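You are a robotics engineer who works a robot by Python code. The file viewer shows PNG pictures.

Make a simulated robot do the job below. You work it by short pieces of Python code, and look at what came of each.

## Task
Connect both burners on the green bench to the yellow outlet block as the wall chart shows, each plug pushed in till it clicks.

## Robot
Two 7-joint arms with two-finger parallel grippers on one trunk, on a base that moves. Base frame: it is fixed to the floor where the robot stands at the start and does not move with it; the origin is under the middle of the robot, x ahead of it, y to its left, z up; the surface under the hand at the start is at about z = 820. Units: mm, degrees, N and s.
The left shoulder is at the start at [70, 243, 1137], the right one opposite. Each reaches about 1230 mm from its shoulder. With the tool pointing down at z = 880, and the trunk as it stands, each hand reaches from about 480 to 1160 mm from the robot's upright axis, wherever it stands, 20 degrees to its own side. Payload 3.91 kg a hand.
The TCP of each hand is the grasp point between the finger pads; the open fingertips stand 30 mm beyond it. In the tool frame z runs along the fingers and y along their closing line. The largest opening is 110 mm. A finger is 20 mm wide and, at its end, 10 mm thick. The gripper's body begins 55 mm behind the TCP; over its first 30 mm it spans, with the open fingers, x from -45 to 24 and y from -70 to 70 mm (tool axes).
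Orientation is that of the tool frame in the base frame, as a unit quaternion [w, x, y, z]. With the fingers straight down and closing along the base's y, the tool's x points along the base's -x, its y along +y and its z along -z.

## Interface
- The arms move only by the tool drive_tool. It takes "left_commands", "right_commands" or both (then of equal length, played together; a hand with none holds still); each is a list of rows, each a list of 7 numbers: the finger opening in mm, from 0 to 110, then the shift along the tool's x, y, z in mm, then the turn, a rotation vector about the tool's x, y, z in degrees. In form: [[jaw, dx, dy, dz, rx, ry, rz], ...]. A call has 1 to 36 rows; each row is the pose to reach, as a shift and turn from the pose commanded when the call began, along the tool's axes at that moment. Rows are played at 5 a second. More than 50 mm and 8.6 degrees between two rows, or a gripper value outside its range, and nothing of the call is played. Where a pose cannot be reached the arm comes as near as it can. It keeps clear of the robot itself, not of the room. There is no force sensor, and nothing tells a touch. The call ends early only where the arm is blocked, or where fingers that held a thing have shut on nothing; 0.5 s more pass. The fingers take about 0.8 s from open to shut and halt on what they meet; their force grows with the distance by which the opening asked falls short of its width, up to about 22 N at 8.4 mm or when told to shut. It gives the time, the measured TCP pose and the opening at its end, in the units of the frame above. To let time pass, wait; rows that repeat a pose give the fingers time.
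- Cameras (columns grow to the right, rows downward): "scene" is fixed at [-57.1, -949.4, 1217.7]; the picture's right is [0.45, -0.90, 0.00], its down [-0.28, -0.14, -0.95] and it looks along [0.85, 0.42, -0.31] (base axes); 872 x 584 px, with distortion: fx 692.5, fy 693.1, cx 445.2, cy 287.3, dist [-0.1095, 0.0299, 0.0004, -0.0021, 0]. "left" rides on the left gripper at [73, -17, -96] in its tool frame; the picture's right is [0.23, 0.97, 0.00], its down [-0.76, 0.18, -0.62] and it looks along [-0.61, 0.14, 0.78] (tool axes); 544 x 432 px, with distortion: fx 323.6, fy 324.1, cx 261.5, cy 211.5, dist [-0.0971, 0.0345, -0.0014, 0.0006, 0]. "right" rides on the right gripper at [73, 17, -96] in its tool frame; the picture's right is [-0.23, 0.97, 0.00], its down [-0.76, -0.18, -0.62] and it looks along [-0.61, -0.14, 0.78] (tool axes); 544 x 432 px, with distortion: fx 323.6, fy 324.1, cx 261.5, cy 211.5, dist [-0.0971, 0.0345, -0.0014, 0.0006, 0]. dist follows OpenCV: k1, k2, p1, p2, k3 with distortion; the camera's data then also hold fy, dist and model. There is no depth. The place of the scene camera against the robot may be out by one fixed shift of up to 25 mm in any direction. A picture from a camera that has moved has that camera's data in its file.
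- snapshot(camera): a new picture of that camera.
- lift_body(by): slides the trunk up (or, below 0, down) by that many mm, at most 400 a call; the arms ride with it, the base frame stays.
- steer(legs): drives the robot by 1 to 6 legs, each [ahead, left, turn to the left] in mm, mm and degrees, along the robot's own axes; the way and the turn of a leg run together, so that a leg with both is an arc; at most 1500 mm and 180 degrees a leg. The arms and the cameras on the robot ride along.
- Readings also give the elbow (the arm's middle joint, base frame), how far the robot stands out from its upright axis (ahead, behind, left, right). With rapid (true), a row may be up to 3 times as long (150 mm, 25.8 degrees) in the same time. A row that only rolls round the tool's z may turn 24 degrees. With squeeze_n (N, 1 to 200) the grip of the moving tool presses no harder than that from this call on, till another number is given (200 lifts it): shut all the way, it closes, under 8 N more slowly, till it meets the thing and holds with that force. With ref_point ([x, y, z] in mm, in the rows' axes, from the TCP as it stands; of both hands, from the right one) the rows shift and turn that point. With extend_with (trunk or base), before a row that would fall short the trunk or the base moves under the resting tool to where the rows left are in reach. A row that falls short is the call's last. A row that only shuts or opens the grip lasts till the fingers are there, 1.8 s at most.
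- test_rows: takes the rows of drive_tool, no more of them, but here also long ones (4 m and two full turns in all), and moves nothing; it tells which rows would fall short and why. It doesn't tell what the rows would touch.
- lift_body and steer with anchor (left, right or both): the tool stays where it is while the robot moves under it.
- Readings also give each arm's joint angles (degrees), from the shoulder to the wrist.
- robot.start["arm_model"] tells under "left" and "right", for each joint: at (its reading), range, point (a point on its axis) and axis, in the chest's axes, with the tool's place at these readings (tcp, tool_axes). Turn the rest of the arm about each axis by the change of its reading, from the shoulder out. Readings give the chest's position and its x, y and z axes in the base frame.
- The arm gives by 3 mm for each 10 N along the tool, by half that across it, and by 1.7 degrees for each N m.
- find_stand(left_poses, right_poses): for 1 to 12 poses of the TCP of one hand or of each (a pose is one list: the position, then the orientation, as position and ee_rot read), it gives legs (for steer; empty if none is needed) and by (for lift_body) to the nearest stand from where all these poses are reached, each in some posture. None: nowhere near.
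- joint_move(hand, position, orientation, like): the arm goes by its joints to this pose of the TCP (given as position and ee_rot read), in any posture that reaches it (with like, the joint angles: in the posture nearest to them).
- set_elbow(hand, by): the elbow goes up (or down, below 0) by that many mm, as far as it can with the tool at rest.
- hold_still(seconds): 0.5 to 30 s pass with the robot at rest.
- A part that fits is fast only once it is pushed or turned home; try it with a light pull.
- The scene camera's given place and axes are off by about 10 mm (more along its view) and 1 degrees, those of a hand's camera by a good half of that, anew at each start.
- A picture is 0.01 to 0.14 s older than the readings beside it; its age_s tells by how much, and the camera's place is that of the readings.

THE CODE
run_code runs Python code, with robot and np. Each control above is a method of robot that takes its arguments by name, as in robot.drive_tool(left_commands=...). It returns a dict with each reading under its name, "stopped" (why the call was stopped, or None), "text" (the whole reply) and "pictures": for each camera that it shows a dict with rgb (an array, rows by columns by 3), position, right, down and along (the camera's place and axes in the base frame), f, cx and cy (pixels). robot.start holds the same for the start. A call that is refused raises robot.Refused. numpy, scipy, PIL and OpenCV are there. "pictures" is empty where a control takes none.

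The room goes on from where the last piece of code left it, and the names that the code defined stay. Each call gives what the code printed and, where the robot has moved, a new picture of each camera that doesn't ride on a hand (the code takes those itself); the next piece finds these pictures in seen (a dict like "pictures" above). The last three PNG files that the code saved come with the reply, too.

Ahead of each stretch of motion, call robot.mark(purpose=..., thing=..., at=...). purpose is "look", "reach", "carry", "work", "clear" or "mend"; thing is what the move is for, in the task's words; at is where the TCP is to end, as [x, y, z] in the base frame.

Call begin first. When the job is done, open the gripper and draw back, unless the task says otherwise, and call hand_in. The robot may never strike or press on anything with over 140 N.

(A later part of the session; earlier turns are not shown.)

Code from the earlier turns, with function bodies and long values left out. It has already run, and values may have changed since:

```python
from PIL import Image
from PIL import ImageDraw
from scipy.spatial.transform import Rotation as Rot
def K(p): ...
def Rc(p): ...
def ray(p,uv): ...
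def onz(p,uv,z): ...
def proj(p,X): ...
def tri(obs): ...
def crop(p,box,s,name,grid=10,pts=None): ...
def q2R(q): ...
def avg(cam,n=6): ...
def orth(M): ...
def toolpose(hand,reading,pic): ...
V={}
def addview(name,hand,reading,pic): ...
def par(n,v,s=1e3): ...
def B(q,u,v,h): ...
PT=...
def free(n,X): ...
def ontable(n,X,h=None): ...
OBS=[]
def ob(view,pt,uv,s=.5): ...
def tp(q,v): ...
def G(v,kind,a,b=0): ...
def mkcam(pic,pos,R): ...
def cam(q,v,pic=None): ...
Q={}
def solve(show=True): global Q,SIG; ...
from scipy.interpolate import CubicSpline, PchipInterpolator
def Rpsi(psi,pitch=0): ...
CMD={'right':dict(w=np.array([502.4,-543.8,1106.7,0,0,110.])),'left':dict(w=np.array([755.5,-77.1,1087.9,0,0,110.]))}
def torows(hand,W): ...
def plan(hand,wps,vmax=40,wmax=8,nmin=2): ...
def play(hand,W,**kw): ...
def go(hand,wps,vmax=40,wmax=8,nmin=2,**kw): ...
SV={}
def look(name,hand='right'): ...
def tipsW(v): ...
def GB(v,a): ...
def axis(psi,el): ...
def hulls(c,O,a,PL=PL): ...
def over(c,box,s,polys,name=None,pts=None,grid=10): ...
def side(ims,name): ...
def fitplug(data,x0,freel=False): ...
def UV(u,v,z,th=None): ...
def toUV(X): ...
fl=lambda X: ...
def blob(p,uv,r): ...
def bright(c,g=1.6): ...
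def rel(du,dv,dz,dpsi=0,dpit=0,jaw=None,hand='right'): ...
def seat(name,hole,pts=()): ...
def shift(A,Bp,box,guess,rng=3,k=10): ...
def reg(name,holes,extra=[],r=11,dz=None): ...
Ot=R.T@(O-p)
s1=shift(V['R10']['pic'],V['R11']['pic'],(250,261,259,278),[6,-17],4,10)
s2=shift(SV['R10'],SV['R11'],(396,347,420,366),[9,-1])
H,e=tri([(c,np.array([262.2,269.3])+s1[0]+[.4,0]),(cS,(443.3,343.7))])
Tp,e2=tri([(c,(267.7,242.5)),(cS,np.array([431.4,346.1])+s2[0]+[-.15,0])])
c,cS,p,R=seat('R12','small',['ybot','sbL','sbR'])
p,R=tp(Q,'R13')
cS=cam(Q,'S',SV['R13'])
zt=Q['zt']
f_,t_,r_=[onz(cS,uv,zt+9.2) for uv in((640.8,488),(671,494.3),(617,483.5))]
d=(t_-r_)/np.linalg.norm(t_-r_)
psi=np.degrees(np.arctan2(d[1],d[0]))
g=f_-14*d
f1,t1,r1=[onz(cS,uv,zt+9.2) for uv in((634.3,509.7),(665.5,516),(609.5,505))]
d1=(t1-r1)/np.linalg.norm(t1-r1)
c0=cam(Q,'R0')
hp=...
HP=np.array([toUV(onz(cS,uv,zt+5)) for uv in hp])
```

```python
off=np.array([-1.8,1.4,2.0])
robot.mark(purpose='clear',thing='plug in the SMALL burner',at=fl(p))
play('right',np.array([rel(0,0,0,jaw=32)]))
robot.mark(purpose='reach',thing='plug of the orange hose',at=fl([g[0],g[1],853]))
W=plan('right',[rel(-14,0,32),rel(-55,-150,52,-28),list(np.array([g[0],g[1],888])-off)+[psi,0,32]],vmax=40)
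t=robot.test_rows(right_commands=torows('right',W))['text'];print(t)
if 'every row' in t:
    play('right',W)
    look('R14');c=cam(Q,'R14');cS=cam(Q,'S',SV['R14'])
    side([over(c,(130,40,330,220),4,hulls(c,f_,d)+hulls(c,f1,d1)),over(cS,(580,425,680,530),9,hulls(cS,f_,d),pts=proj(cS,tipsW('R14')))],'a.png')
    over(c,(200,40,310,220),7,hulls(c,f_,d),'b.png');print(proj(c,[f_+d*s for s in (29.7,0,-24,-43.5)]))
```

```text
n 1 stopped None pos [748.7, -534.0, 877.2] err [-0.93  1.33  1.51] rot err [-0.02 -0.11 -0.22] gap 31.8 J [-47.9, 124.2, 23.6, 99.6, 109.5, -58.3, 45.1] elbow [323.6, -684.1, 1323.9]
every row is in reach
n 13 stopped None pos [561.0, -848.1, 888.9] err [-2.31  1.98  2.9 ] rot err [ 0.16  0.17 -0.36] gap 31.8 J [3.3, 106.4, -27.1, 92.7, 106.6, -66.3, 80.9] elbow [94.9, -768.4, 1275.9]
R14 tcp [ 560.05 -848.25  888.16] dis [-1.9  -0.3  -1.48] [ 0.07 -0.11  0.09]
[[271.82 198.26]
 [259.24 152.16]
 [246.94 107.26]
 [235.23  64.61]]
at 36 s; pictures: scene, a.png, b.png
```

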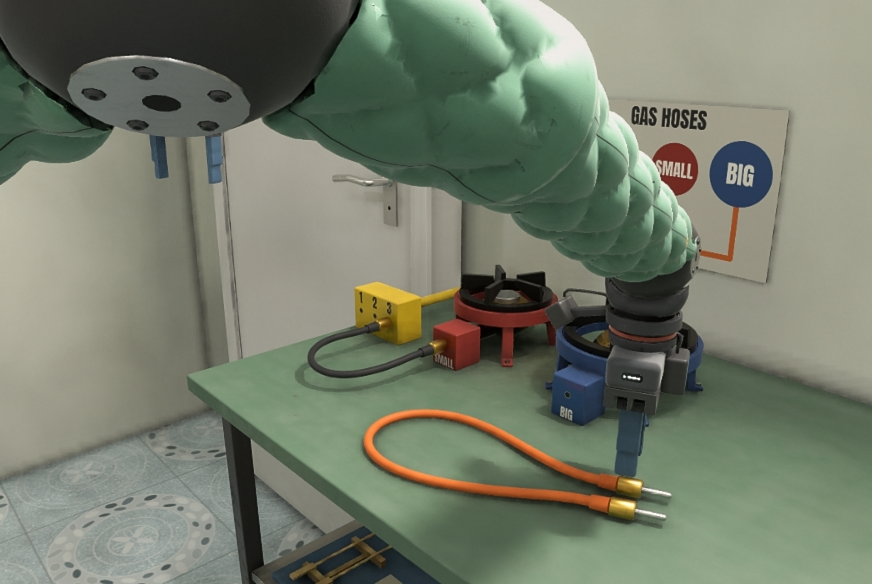

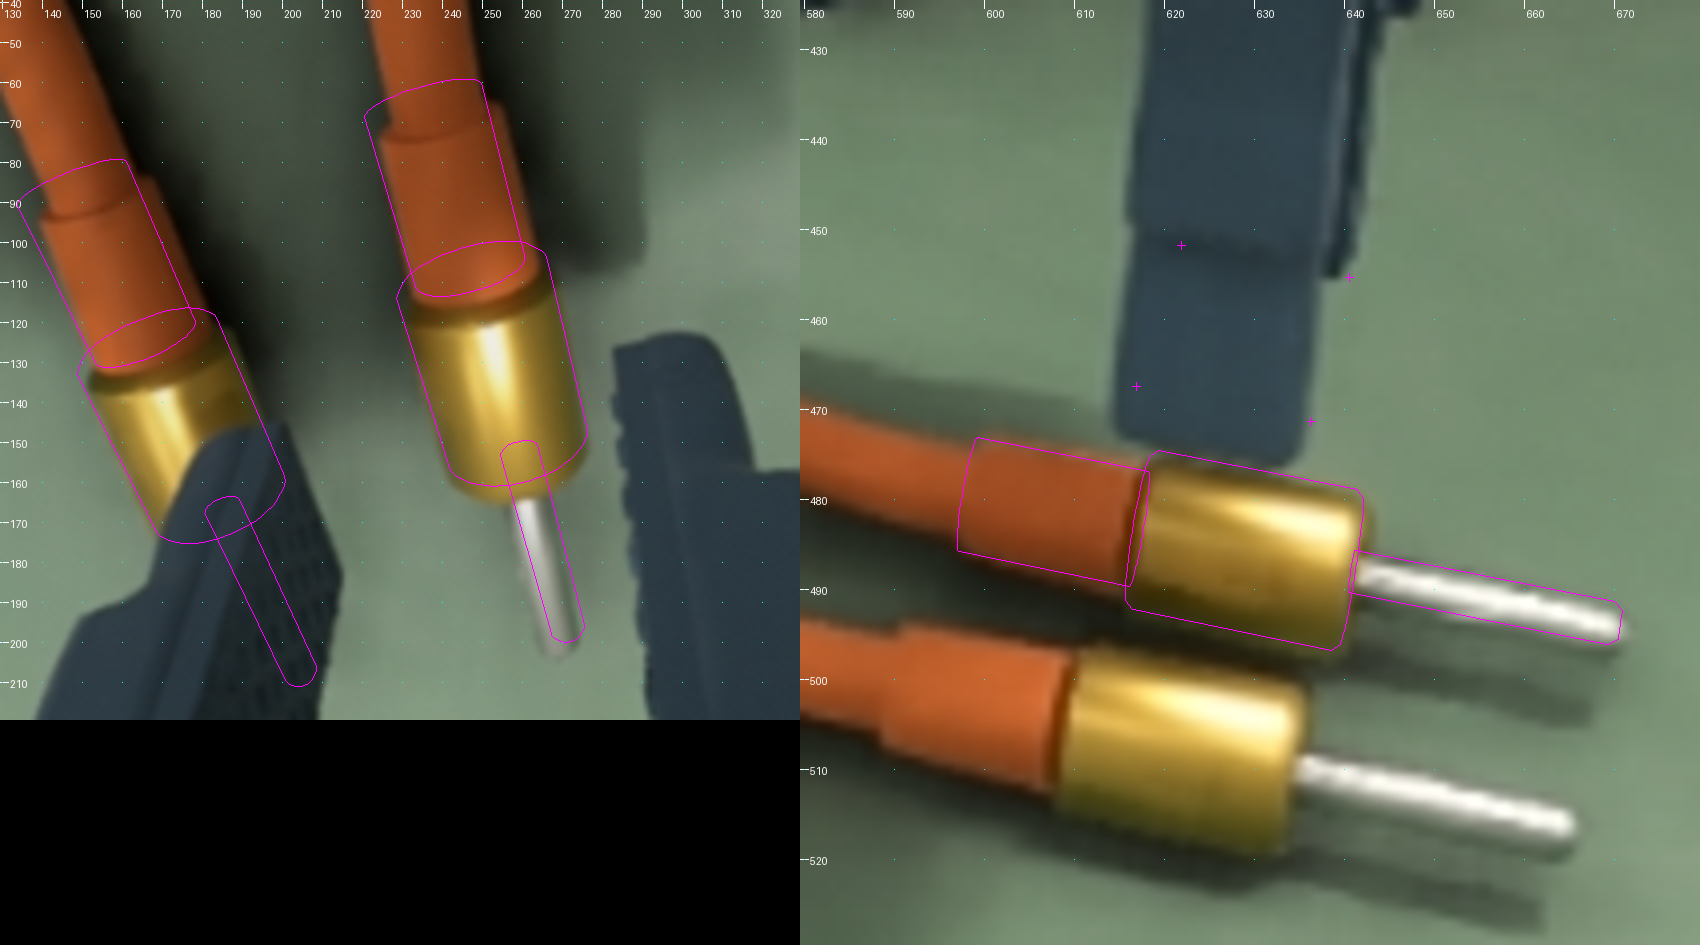

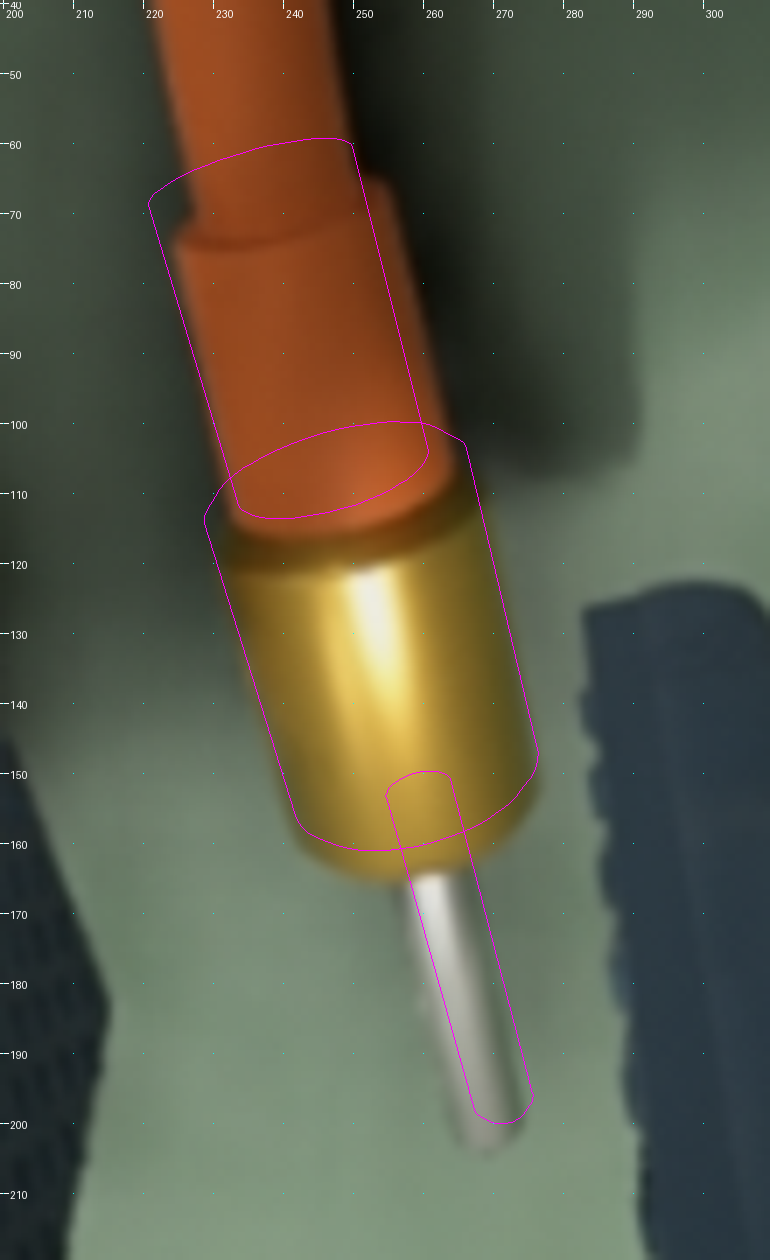

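```python
for (a_,b_),uv in {(-1,1):(639.2,455.7),(-1,-1):(635.3,471.8)}.items(): ob('S',G('R14','tip',a_,b_),uv,.5)
OBS[:]=[o for o in OBS if o[1]!='k1tip']
ob('R14','or2tip',(269.4,202),1);ob('R10','small',(262.2,269.3),.3)
solve(False);print(Q['R14dp'],{k:np.round(Q[k],2) for k in('th','zt','hs','hp','uy','us','ub','v2','pitch','vs','vb','rightp','rightr')})
c=cam(Q,'R14');cS=cam(Q,'S',SV['R14']);p,R=tp(Q,'R14')
data=[(c,'t',(269.4,202),1),(c,'f',(259,156.5),1),(c,'r',(249,111.5),1),(c,'s',(239.6,69.2),1),(cS,'t',(671,494.3),.4),(cS,'f',(641,488.2),.4),(cS,'r',(616.8,483.5),.4),(cS,'s',(598,479.5),.4)]
x=fitplug(data,np.r_[f_,-90,0]);O,a=x[:3],axis(x[3],x[4])
print(p-CMD['right']['w'][:3])
```

```text
chi2 91.66297911684441 n 212
[-0.07  0.38 -0.35] {'th': np.float64(-20.31), 'zt': np.float64(820.27), 'hs': np.float64(33.35), 'hp': np.float64(10.05), 'uy': np.float64(903.97), 'us': np.float64(903.86), 'ub': np.float64(903.41), 'v2': np.float64(-82.77), 'pitch': np.float64(35.94), 'vs': np.float64(-242.39), 'vb': np.float64(-461.64), 'rightp': array([-10.39,   3.49,   9.77]), 'rightr': array([-0.  , -0.62,  0.01])}
[ 561.92 -863.68  829.91  -88.      1.05   29.7    24.     19.5 ] +- [0.25 0.16 0.26 0.48 0.51 0.05 0.05 0.05] chi2 16.30496743267083
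[-3.34  2.21  1.81]
at 36 s; pictures: none, as the robot has not moved
```

```python
def resamp(Pn,n):
    s=np.r_[0,np.cumsum(np.linalg.norm(np.diff(Pn,axis=0),axis=1))];return CubicSpline(s,Pn)(np.linspace(0,s[-1],n+1))
BL=resamp(np.array([[904,-118,33],[860,-118,33],[800,-118,26],[758,-140,18],[748,-185,16],[790,-228,24],[860,-242,33],[904,-242,33.]]),80)
def sim(path,l=86,mu=.6,pw=250,N=22):
    X0=resamp(HP-[0,0,820.25],N);hd=lambda d:np.degrees(np.arctan2(d[1],d[0]))
    X0=np.vstack([X0,X0[-1]+36*axis(-66,0)]);D=np.diff(X0,axis=0);Ls=np.linalg.norm(D,axis=1);n=len(Ls)
    Rs=Rot.from_euler('z',np.array([hd(d) for d in D])[:,None],degrees=True)
    Rb=Rot.from_euler('z',path[0][3]+180,degrees=True);prev=lambda Rb,Rs:Rot.concatenate([Rb,Rs[:-1]])
    rest=prev(Rb,Rs).inv()*Rs;k=l**3/Ls[0];w=Ls.copy();w[-1]=pw;out=[];Xp=X0[1:].copy();Nn=w.copy()
    for u,v,h,ps in path:
        Rn=Rot.from_euler('z',ps+180,degrees=True);Rb=Rn;b=np.array([u,v,h-4])-30*axis(ps,0)
        for it in range(14):
            X=b+np.cumsum(Rs.apply([1,0,0])*Ls[:,None],0);Jp=np.vstack([b,X[:-1]]);Pv=prev(Rb,Rs)
            th=(Rs*(Pv*rest).inv()).as_rotvec()
            r=(X[:,None]-Jp[None])*np.tril(np.ones((n,n)))[:,:,None]
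            J=np.zeros((n,3,n,3));J[:,0,:,1]=r[...,2];J[:,0,:,2]=-r[...,1];J[:,1,:,0]=-r[...,2];J[:,1,:,2]=r[...,0];J[:,2,:,0]=r[...,1];J[:,2,:,1]=-r[...,0];J=J.reshape(3*n,3*n)
            dd=np.linalg.norm(X[:,None,:2]-BL[None,:,:2],axis=2);gz=np.maximum(5,(BL[:,2]+10-np.maximum(0,dd-14)*2).max(1))
            on=(X[:,0]>611)&(X[:,1]<-22);pen=np.where(on,gz-X[:,2],-1e3);kc=60
            sg=1/(1+np.exp(-np.clip(pen/.4,-50,50)));Nf=kc*.4*np.logaddexp(0,pen/.4);Nn=.6*Nn+.4*np.minimum(Nf,6*w)
            dx=X[:,:2]-Xp[:,:2];kf=mu*Nn/np.maximum(np.linalg.norm(dx,axis=1),.15)
            G_=np.c_[kf[:,None]*dx,w-Nf];H_=np.c_[kf+.05,kf+.05,kc*sg+3]
            st=-np.linalg.solve(k*np.eye(3*n)+J.T@(H_.ravel()[:,None]*J),k*th.ravel()+J.T@G_.ravel()).reshape(n,3)
            cs=np.cumsum(st,0);m=np.abs(cs).max();Rs=Rot.from_rotvec(cs*min(1,.15/max(m,1e-9)))*Rs
        X=b+np.cumsum(Rs.apply([1,0,0])*Ls[:,None],0);Xp=X.copy();out.append(np.vstack([[u,v,h],b,X]))
    return np.array(out)
def mkpath(wps,n=110):
    W=np.array(wps,float);t=np.r_[0,np.cumsum(np.linalg.norm(np.diff(W,axis=0)*[1,1,1,2],axis=1))];return PchipInterpolator(t,W)(np.linspace(0,t[-1],n))
def draw(out,txt):
    im=Image.new('RGB',(600,330),'white');d=ImageDraw.Draw(im);f=lambda X:[(40-x[1]*.7,(950-x[0])*.7) for x in X]
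    d.line(f([(950,-22),(611,-22),(611,-800)]),fill='green');d.line(f([(904,-22),(904,-490)]),fill='blue');d.line(f(BL),fill='black',width=3)
    for i in range(0,len(out),12): d.line(f(out[i]),fill=(255,200-i,100))
    d.line(f(out[-1]),fill='red',width=3);d.line(f(out[:,-1]),fill='purple');d.text((5,5),txt+' minz %.0f'%out[:,:,2].min(),fill='black');return im
print(toUV(O-14*a))
paths={'low':[[822,-602,9,-68],[826,-570,45,-45],[828,-400,55,-5],[830,-200,55,10],[836,-70,38,0],[856,-47,33,0],[889,-47,33,0]],
'high':[[822,-602,9,-68],[824,-570,70,-55],[820,-400,130,-20],[820,-200,110,5],[832,-70,50,3],[856,-47,33,0],[889,-47,33,0]]}
import time;t0=time.time()
o=Image.new('RGB',(1800,660))
for j,(nm,wp) in enumerate(paths.items()):
    for i,l in enumerate((65,90,125)): o.paste(draw(sim(mkpath(wp),l),f'{nm} l={l}'),(600*i,330*j))
o.save('a.png');print(time.time()-t0)
```

```text
[ 821.44 -602.01  829.65]
3.127143383026123
at 36 s; pictures: a.png
```

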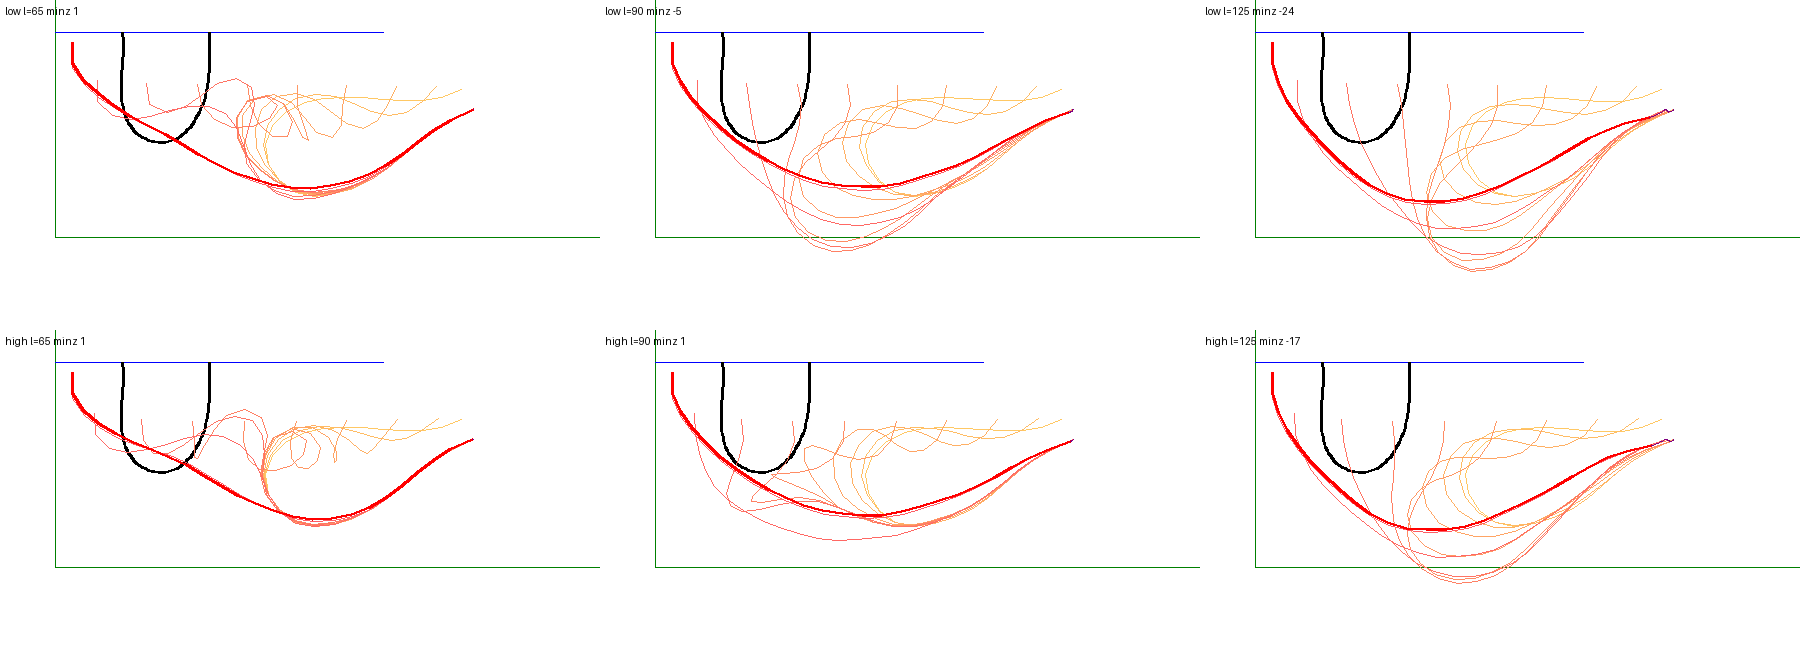

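```python
off=np.array([-3.0,1.9,1.6]);psi=-87.8
T=O-14.3*axis(psi,0);T[2]=852.8;print(T)
W=plan('right',[list(T-off+[0,0,16])+[psi,0,32],list(T-off)+[psi,0,32]],vmax=14)
w=W[-1].copy();w[5]=0
r=play('right',np.vstack([W,W[-1],w]))
look('R15');p,R=tp(Q,'R15');Ot=R.T@(O-p);at=R.T@a;print(Ot,at,toUV(p))
c2=cam(Q,'R15');cS=cam(Q,'S',SV['R15'])
side([over(c2,(130,0,380,320),3,hulls(c2,O,a),grid=20),over(cS,(580,445,680,530),9,hulls(cS,O,a))],'c.png')
th=Q['th'];off=np.array([-2.3,1.2,1.6])
wp=[[824,-570,62,-56],[822,-400,105,-24],[822,-210,90,0],[832,-105,62,1],[842,-62,35,0.2]]
W=plan('right',[list(UV(u,v,820.3+23+h)-off)+[ps+th,0,0] for u,v,h,ps in wp],vmax=26)
print(len(W),robot.test_rows(right_commands=torows('right',W))['text'])
print(np.array([toUV(w[:3]+off) for w in W[-9:]]))
```

```text
[ 561.37 -849.39  852.8 ]
n 7 stopped None pos [562.7, -850.5, 853.7] err [-1.67  0.79  2.5 ] rot err [-0.08  0.08 -0.26] gap 18.0 J [0.3, 104.2, -25.7, 91.7, 104.5, -64.6, 83.3] elbow [103.3, -771.2, 1256.0]
R15 tcp [ 562.71 -851.28  852.71] dis [ 0.02 -1.55 -1.98] [ 0.   -0.02 -0.06]
[-12.34  -1.17  22.82] [-1.    0.   -0.02] [ 823.19 -603.05  852.71]
26 every row is in reach
[[ 821.72 -216.11  934.09]
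 [ 823.   -191.47  930.42]
 [ 824.67 -167.11  925.25]
 [ 826.87 -143.13  918.73]
 [ 829.74 -119.61  910.92]
 [ 833.5   -96.81  901.54]
 [ 837.49  -78.84  890.69]
 [ 840.45  -67.53  882.52]
 [ 842.    -62.    878.3 ]]
at 38 s; pictures: scene, c.png
```

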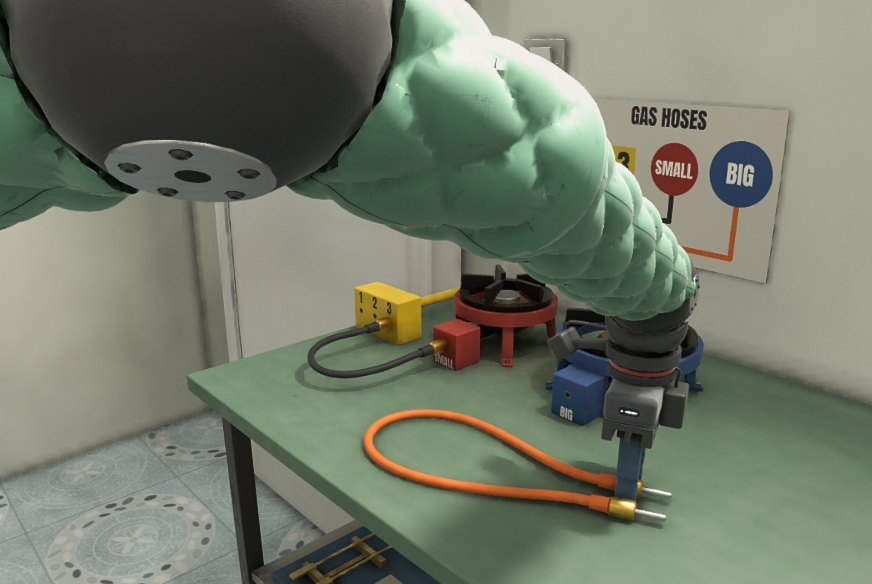

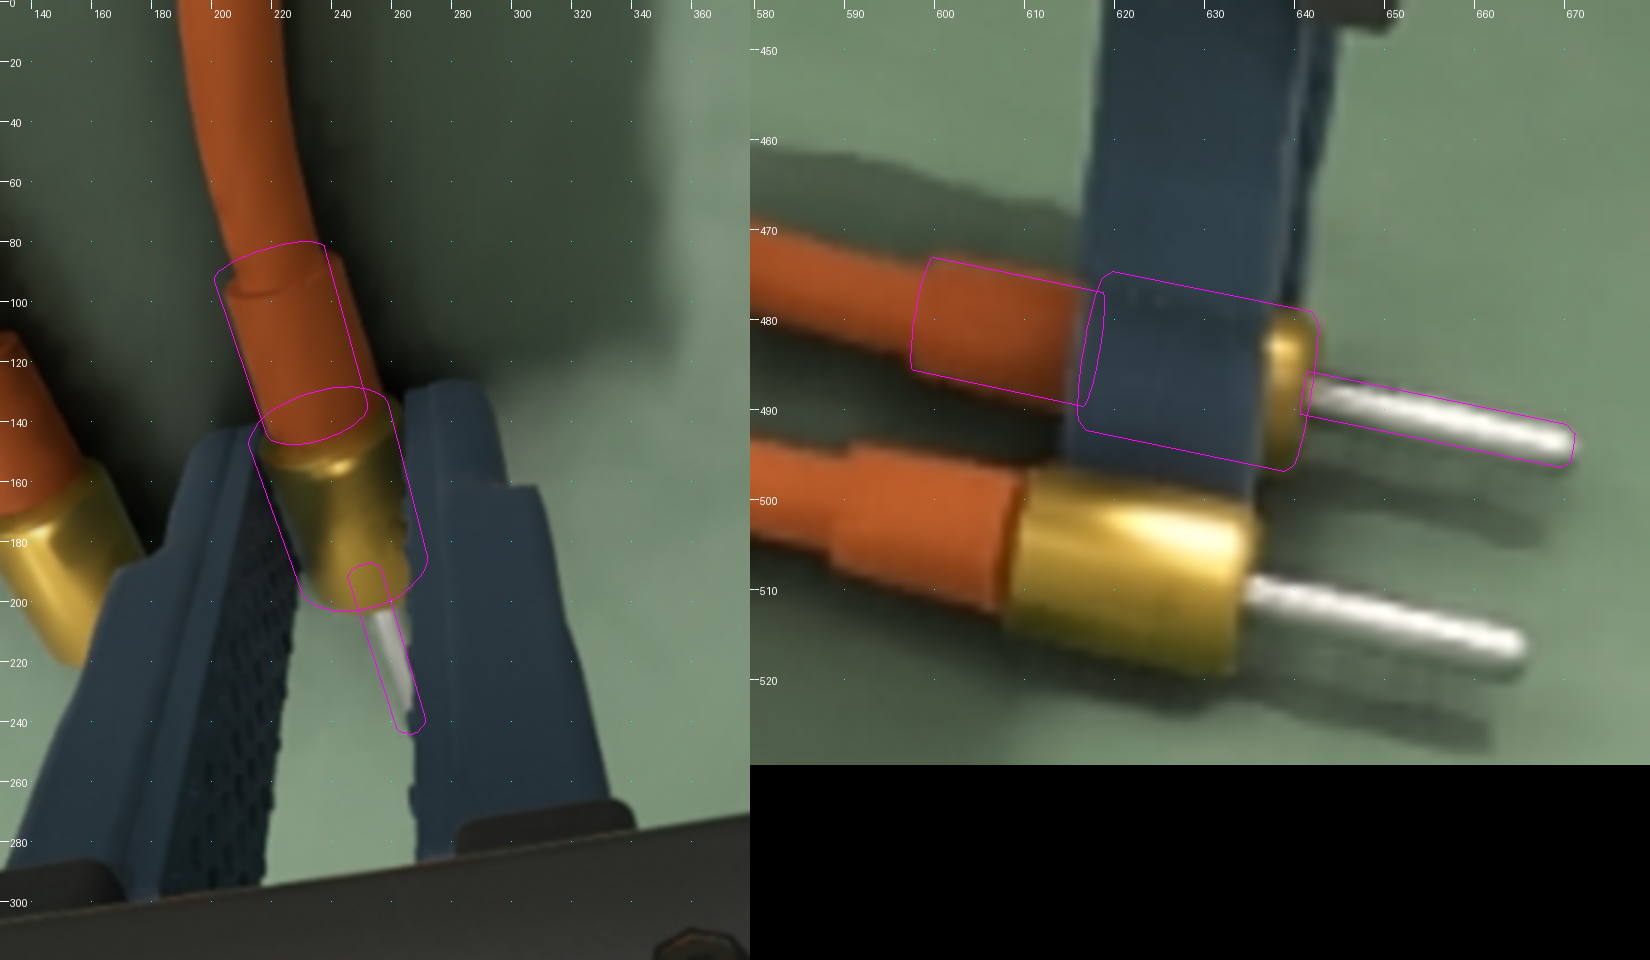

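```python
Ot=np.array([-13.2,-.2,23.2]);at=np.array([-1,-.008,0.])
robot.mark(purpose='carry',thing='plug of the orange hose to outlet 1',at=fl(UV(855,-47,877)))
play('right',W)
c,cS,p,R=seat('R16','o1',['o2','o3','ybot','ybotL'])
Ow=p+R@Ot;aw=R@at
for cc in (c,cS): print(proj(cc,[Ow+aw*s for s in (29.7,0,-24,-43.5)]))
side([over(bright(c),(195,75,285,285),5,hulls(c,Ow,aw)),over(bright(cS),(310,295,380,340),17,hulls(cS,Ow,aw))],'c.png')
```

```text
n 26 stopped None pos [769.3, -349.4, 877.7] err [-1.14  2.19  1.  ] rot err [-0.02 -0.11  0.19] gap 17.7 J [-53.3, 137.9, 30.3, 104.3, 111.7, -53.7, 60.9] elbow [420.8, -591.9, 1358.8]
R16 tcp [ 768.66 -350.15  878.01] dis [-1.27 -1.5   0.63] [ 0.21 -0.13  0.13]
tip [885.37 -61.64 854.91] hole [903.97 -46.83 853.62]
[[268.62 241.51]
 [253.9  191.52]
 [238.81 140.2 ]
 [223.83  89.13]]
[[357.19 314.18]
 [341.87 318.6 ]
 [329.1  322.29]
 [318.46 325.37]]
at 44 s; pictures: scene, a.png, b.png, c.png
```

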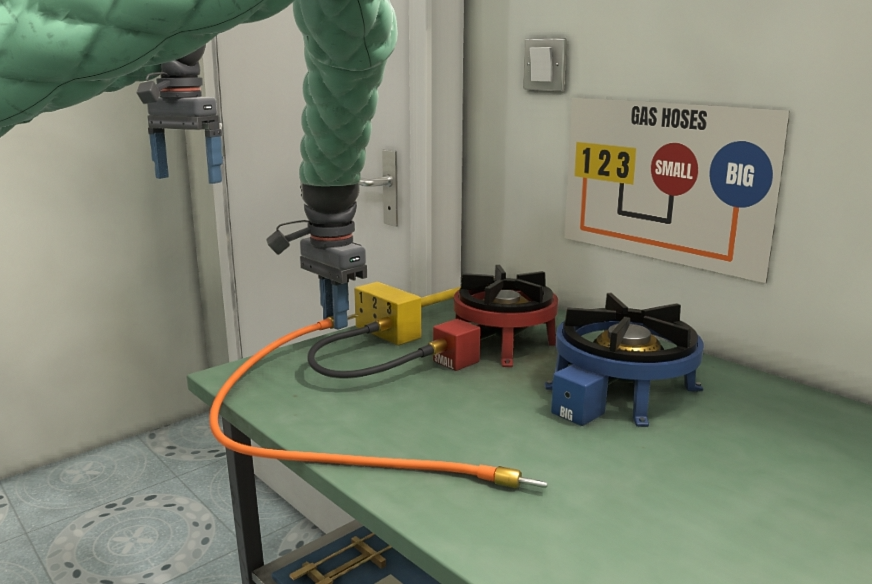

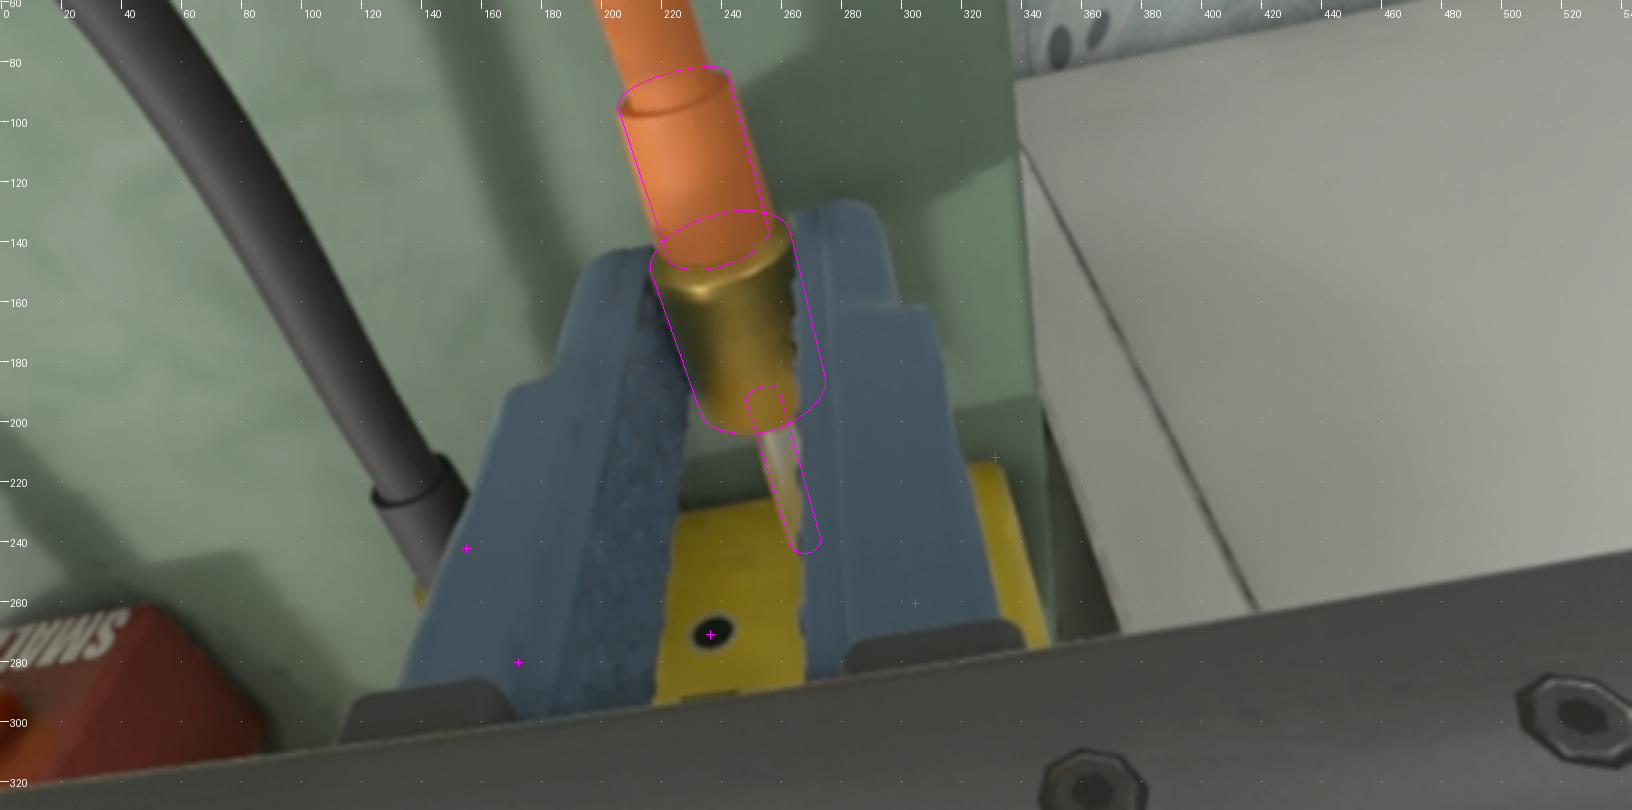

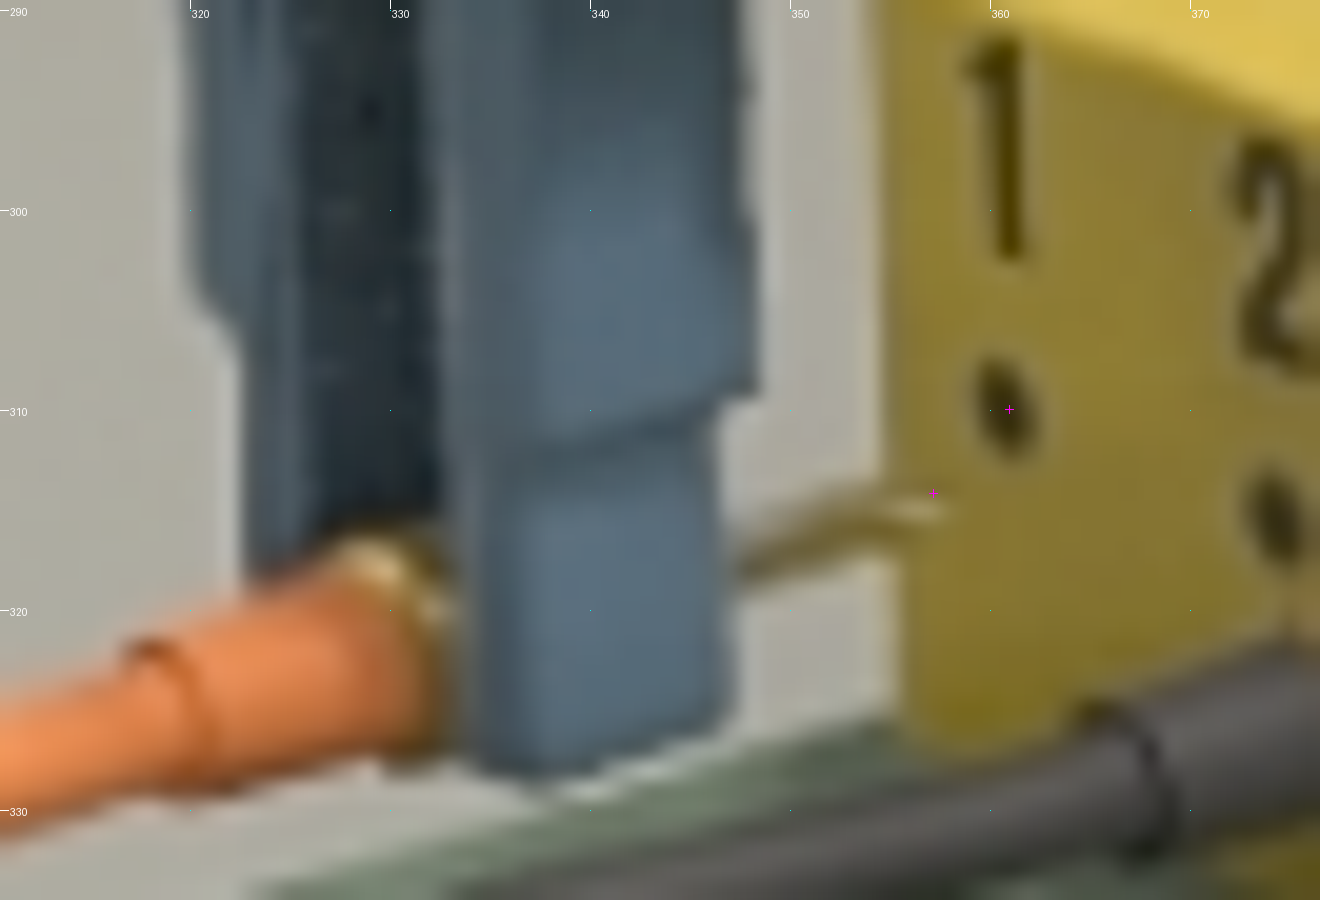

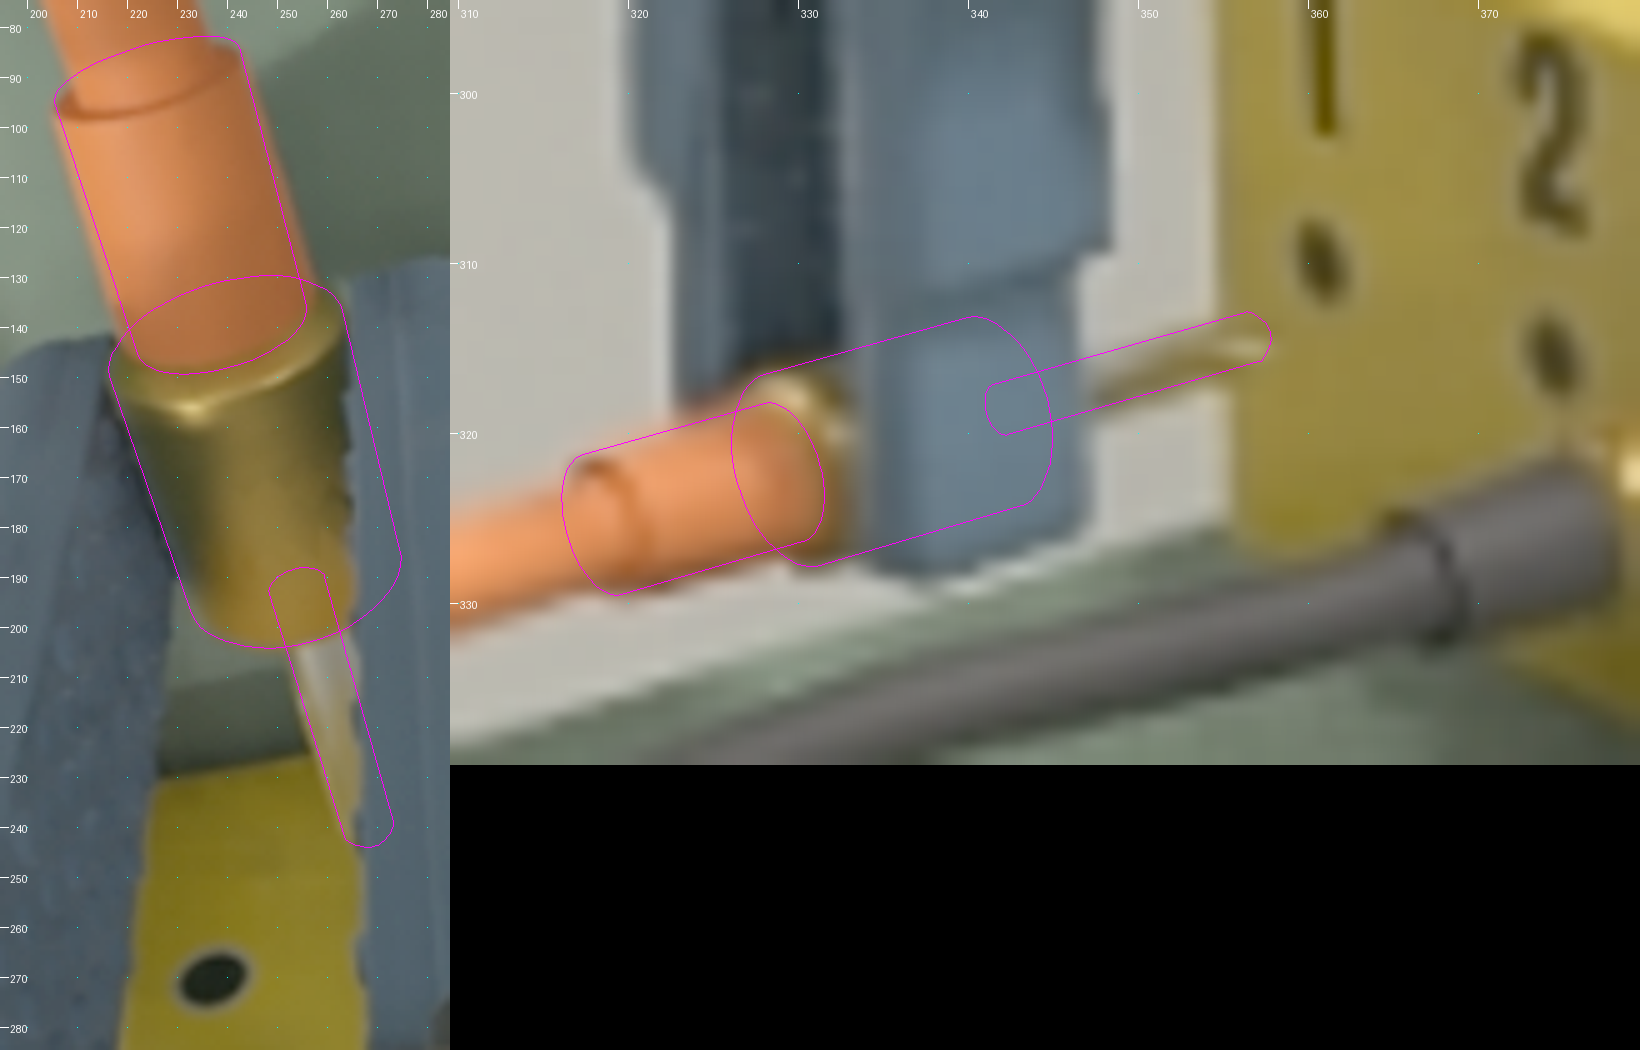

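```python
p,R=reg('R16',['o2'],r=10);c=cam(Q,'R16')
data=[(c,'t',(268.0,241.3),1.5),(c,'f',(253.7,191.8),1),(c,'r',(238.6,139.8),1),(c,'s',(224.1,89.8),1),(cS,'t',(357.5,314.3),.3),(cS,'f',(342.1,318.8),.4),(cS,'s',(318.8,325.6),.4)]
x=fitplug(data,np.r_[Ow,-20.2,0]);O,a=x[:3],axis(x[3],x[4]);Ot=R.T@(O-p);at=R.T@a
H2,e=tri([(c,blob(c,(237,270),10)[0]),(cS,(374.45,315.6))]);H=H2+UV(0,Q['pitch'],0)
print('in tool',Ot,at,'tip',toUV(O+29.7*a),'hole',toUV(PT['o1'](Q)),toUV(H),e)
D=toUV(H)-toUV(O+29.7*a);print(D)
if abs(D[2])<3:
    go('right',[rel(6,D[1]*.75,D[2]),rel(D[0]-5,D[1],D[2])],vmax=9)
    c,cS,p,R=seat('R17','o1',['o2','ybot','ybotL'])
    side([crop(bright(V[v]['pic']),(245,215,285,270),16,None) for v in('R17','R11','R4')],'c.png')
```

```text
R16 dp [-0.09 -0.41  0.22 -0.01 -0.   -0.01] chi2 0.7 brass front [855.73 -62.05 855.06] cmd [844.57 -62.33 876.7 ] [array([237.09, 270.5 ])]
[ 781.14 -355.4   854.68  -20.43    0.25   29.7    24.     19.5 ] +- [0.26 0.23 0.33 0.45 0.56 0.05 0.05 0.05] chi2 0.7838904566222683
in tool [-13.41  -0.34  23.58] [-1.   -0.01 -0.  ] tip [885.64 -62.25 854.81] hole [903.97 -46.83 853.62] [903.69 -46.72 853.73] [0.09, 0.09]
[18.05 15.53 -1.08]
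n 5 stopped None pos [785.5, -340.6, 877.6] err [-2.57  0.95  1.98] rot err [ 0.32 -0.17 -0.17] gap 17.7 J [-54.7, 139.4, 31.5, 101.9, 113.0, -54.0, 60.6] elbow [434.7, -578.4, 1355.7]
R17 tcp [ 785.38 -340.71  877.66] dis [-0.24 -0.21  0.11] [-0.17  0.07 -0.01]
tip [897.94 -47.44 854.17] hole [903.97 -46.83 853.62]
at 45 s; pictures: scene, a.png, b.png, c.png
```

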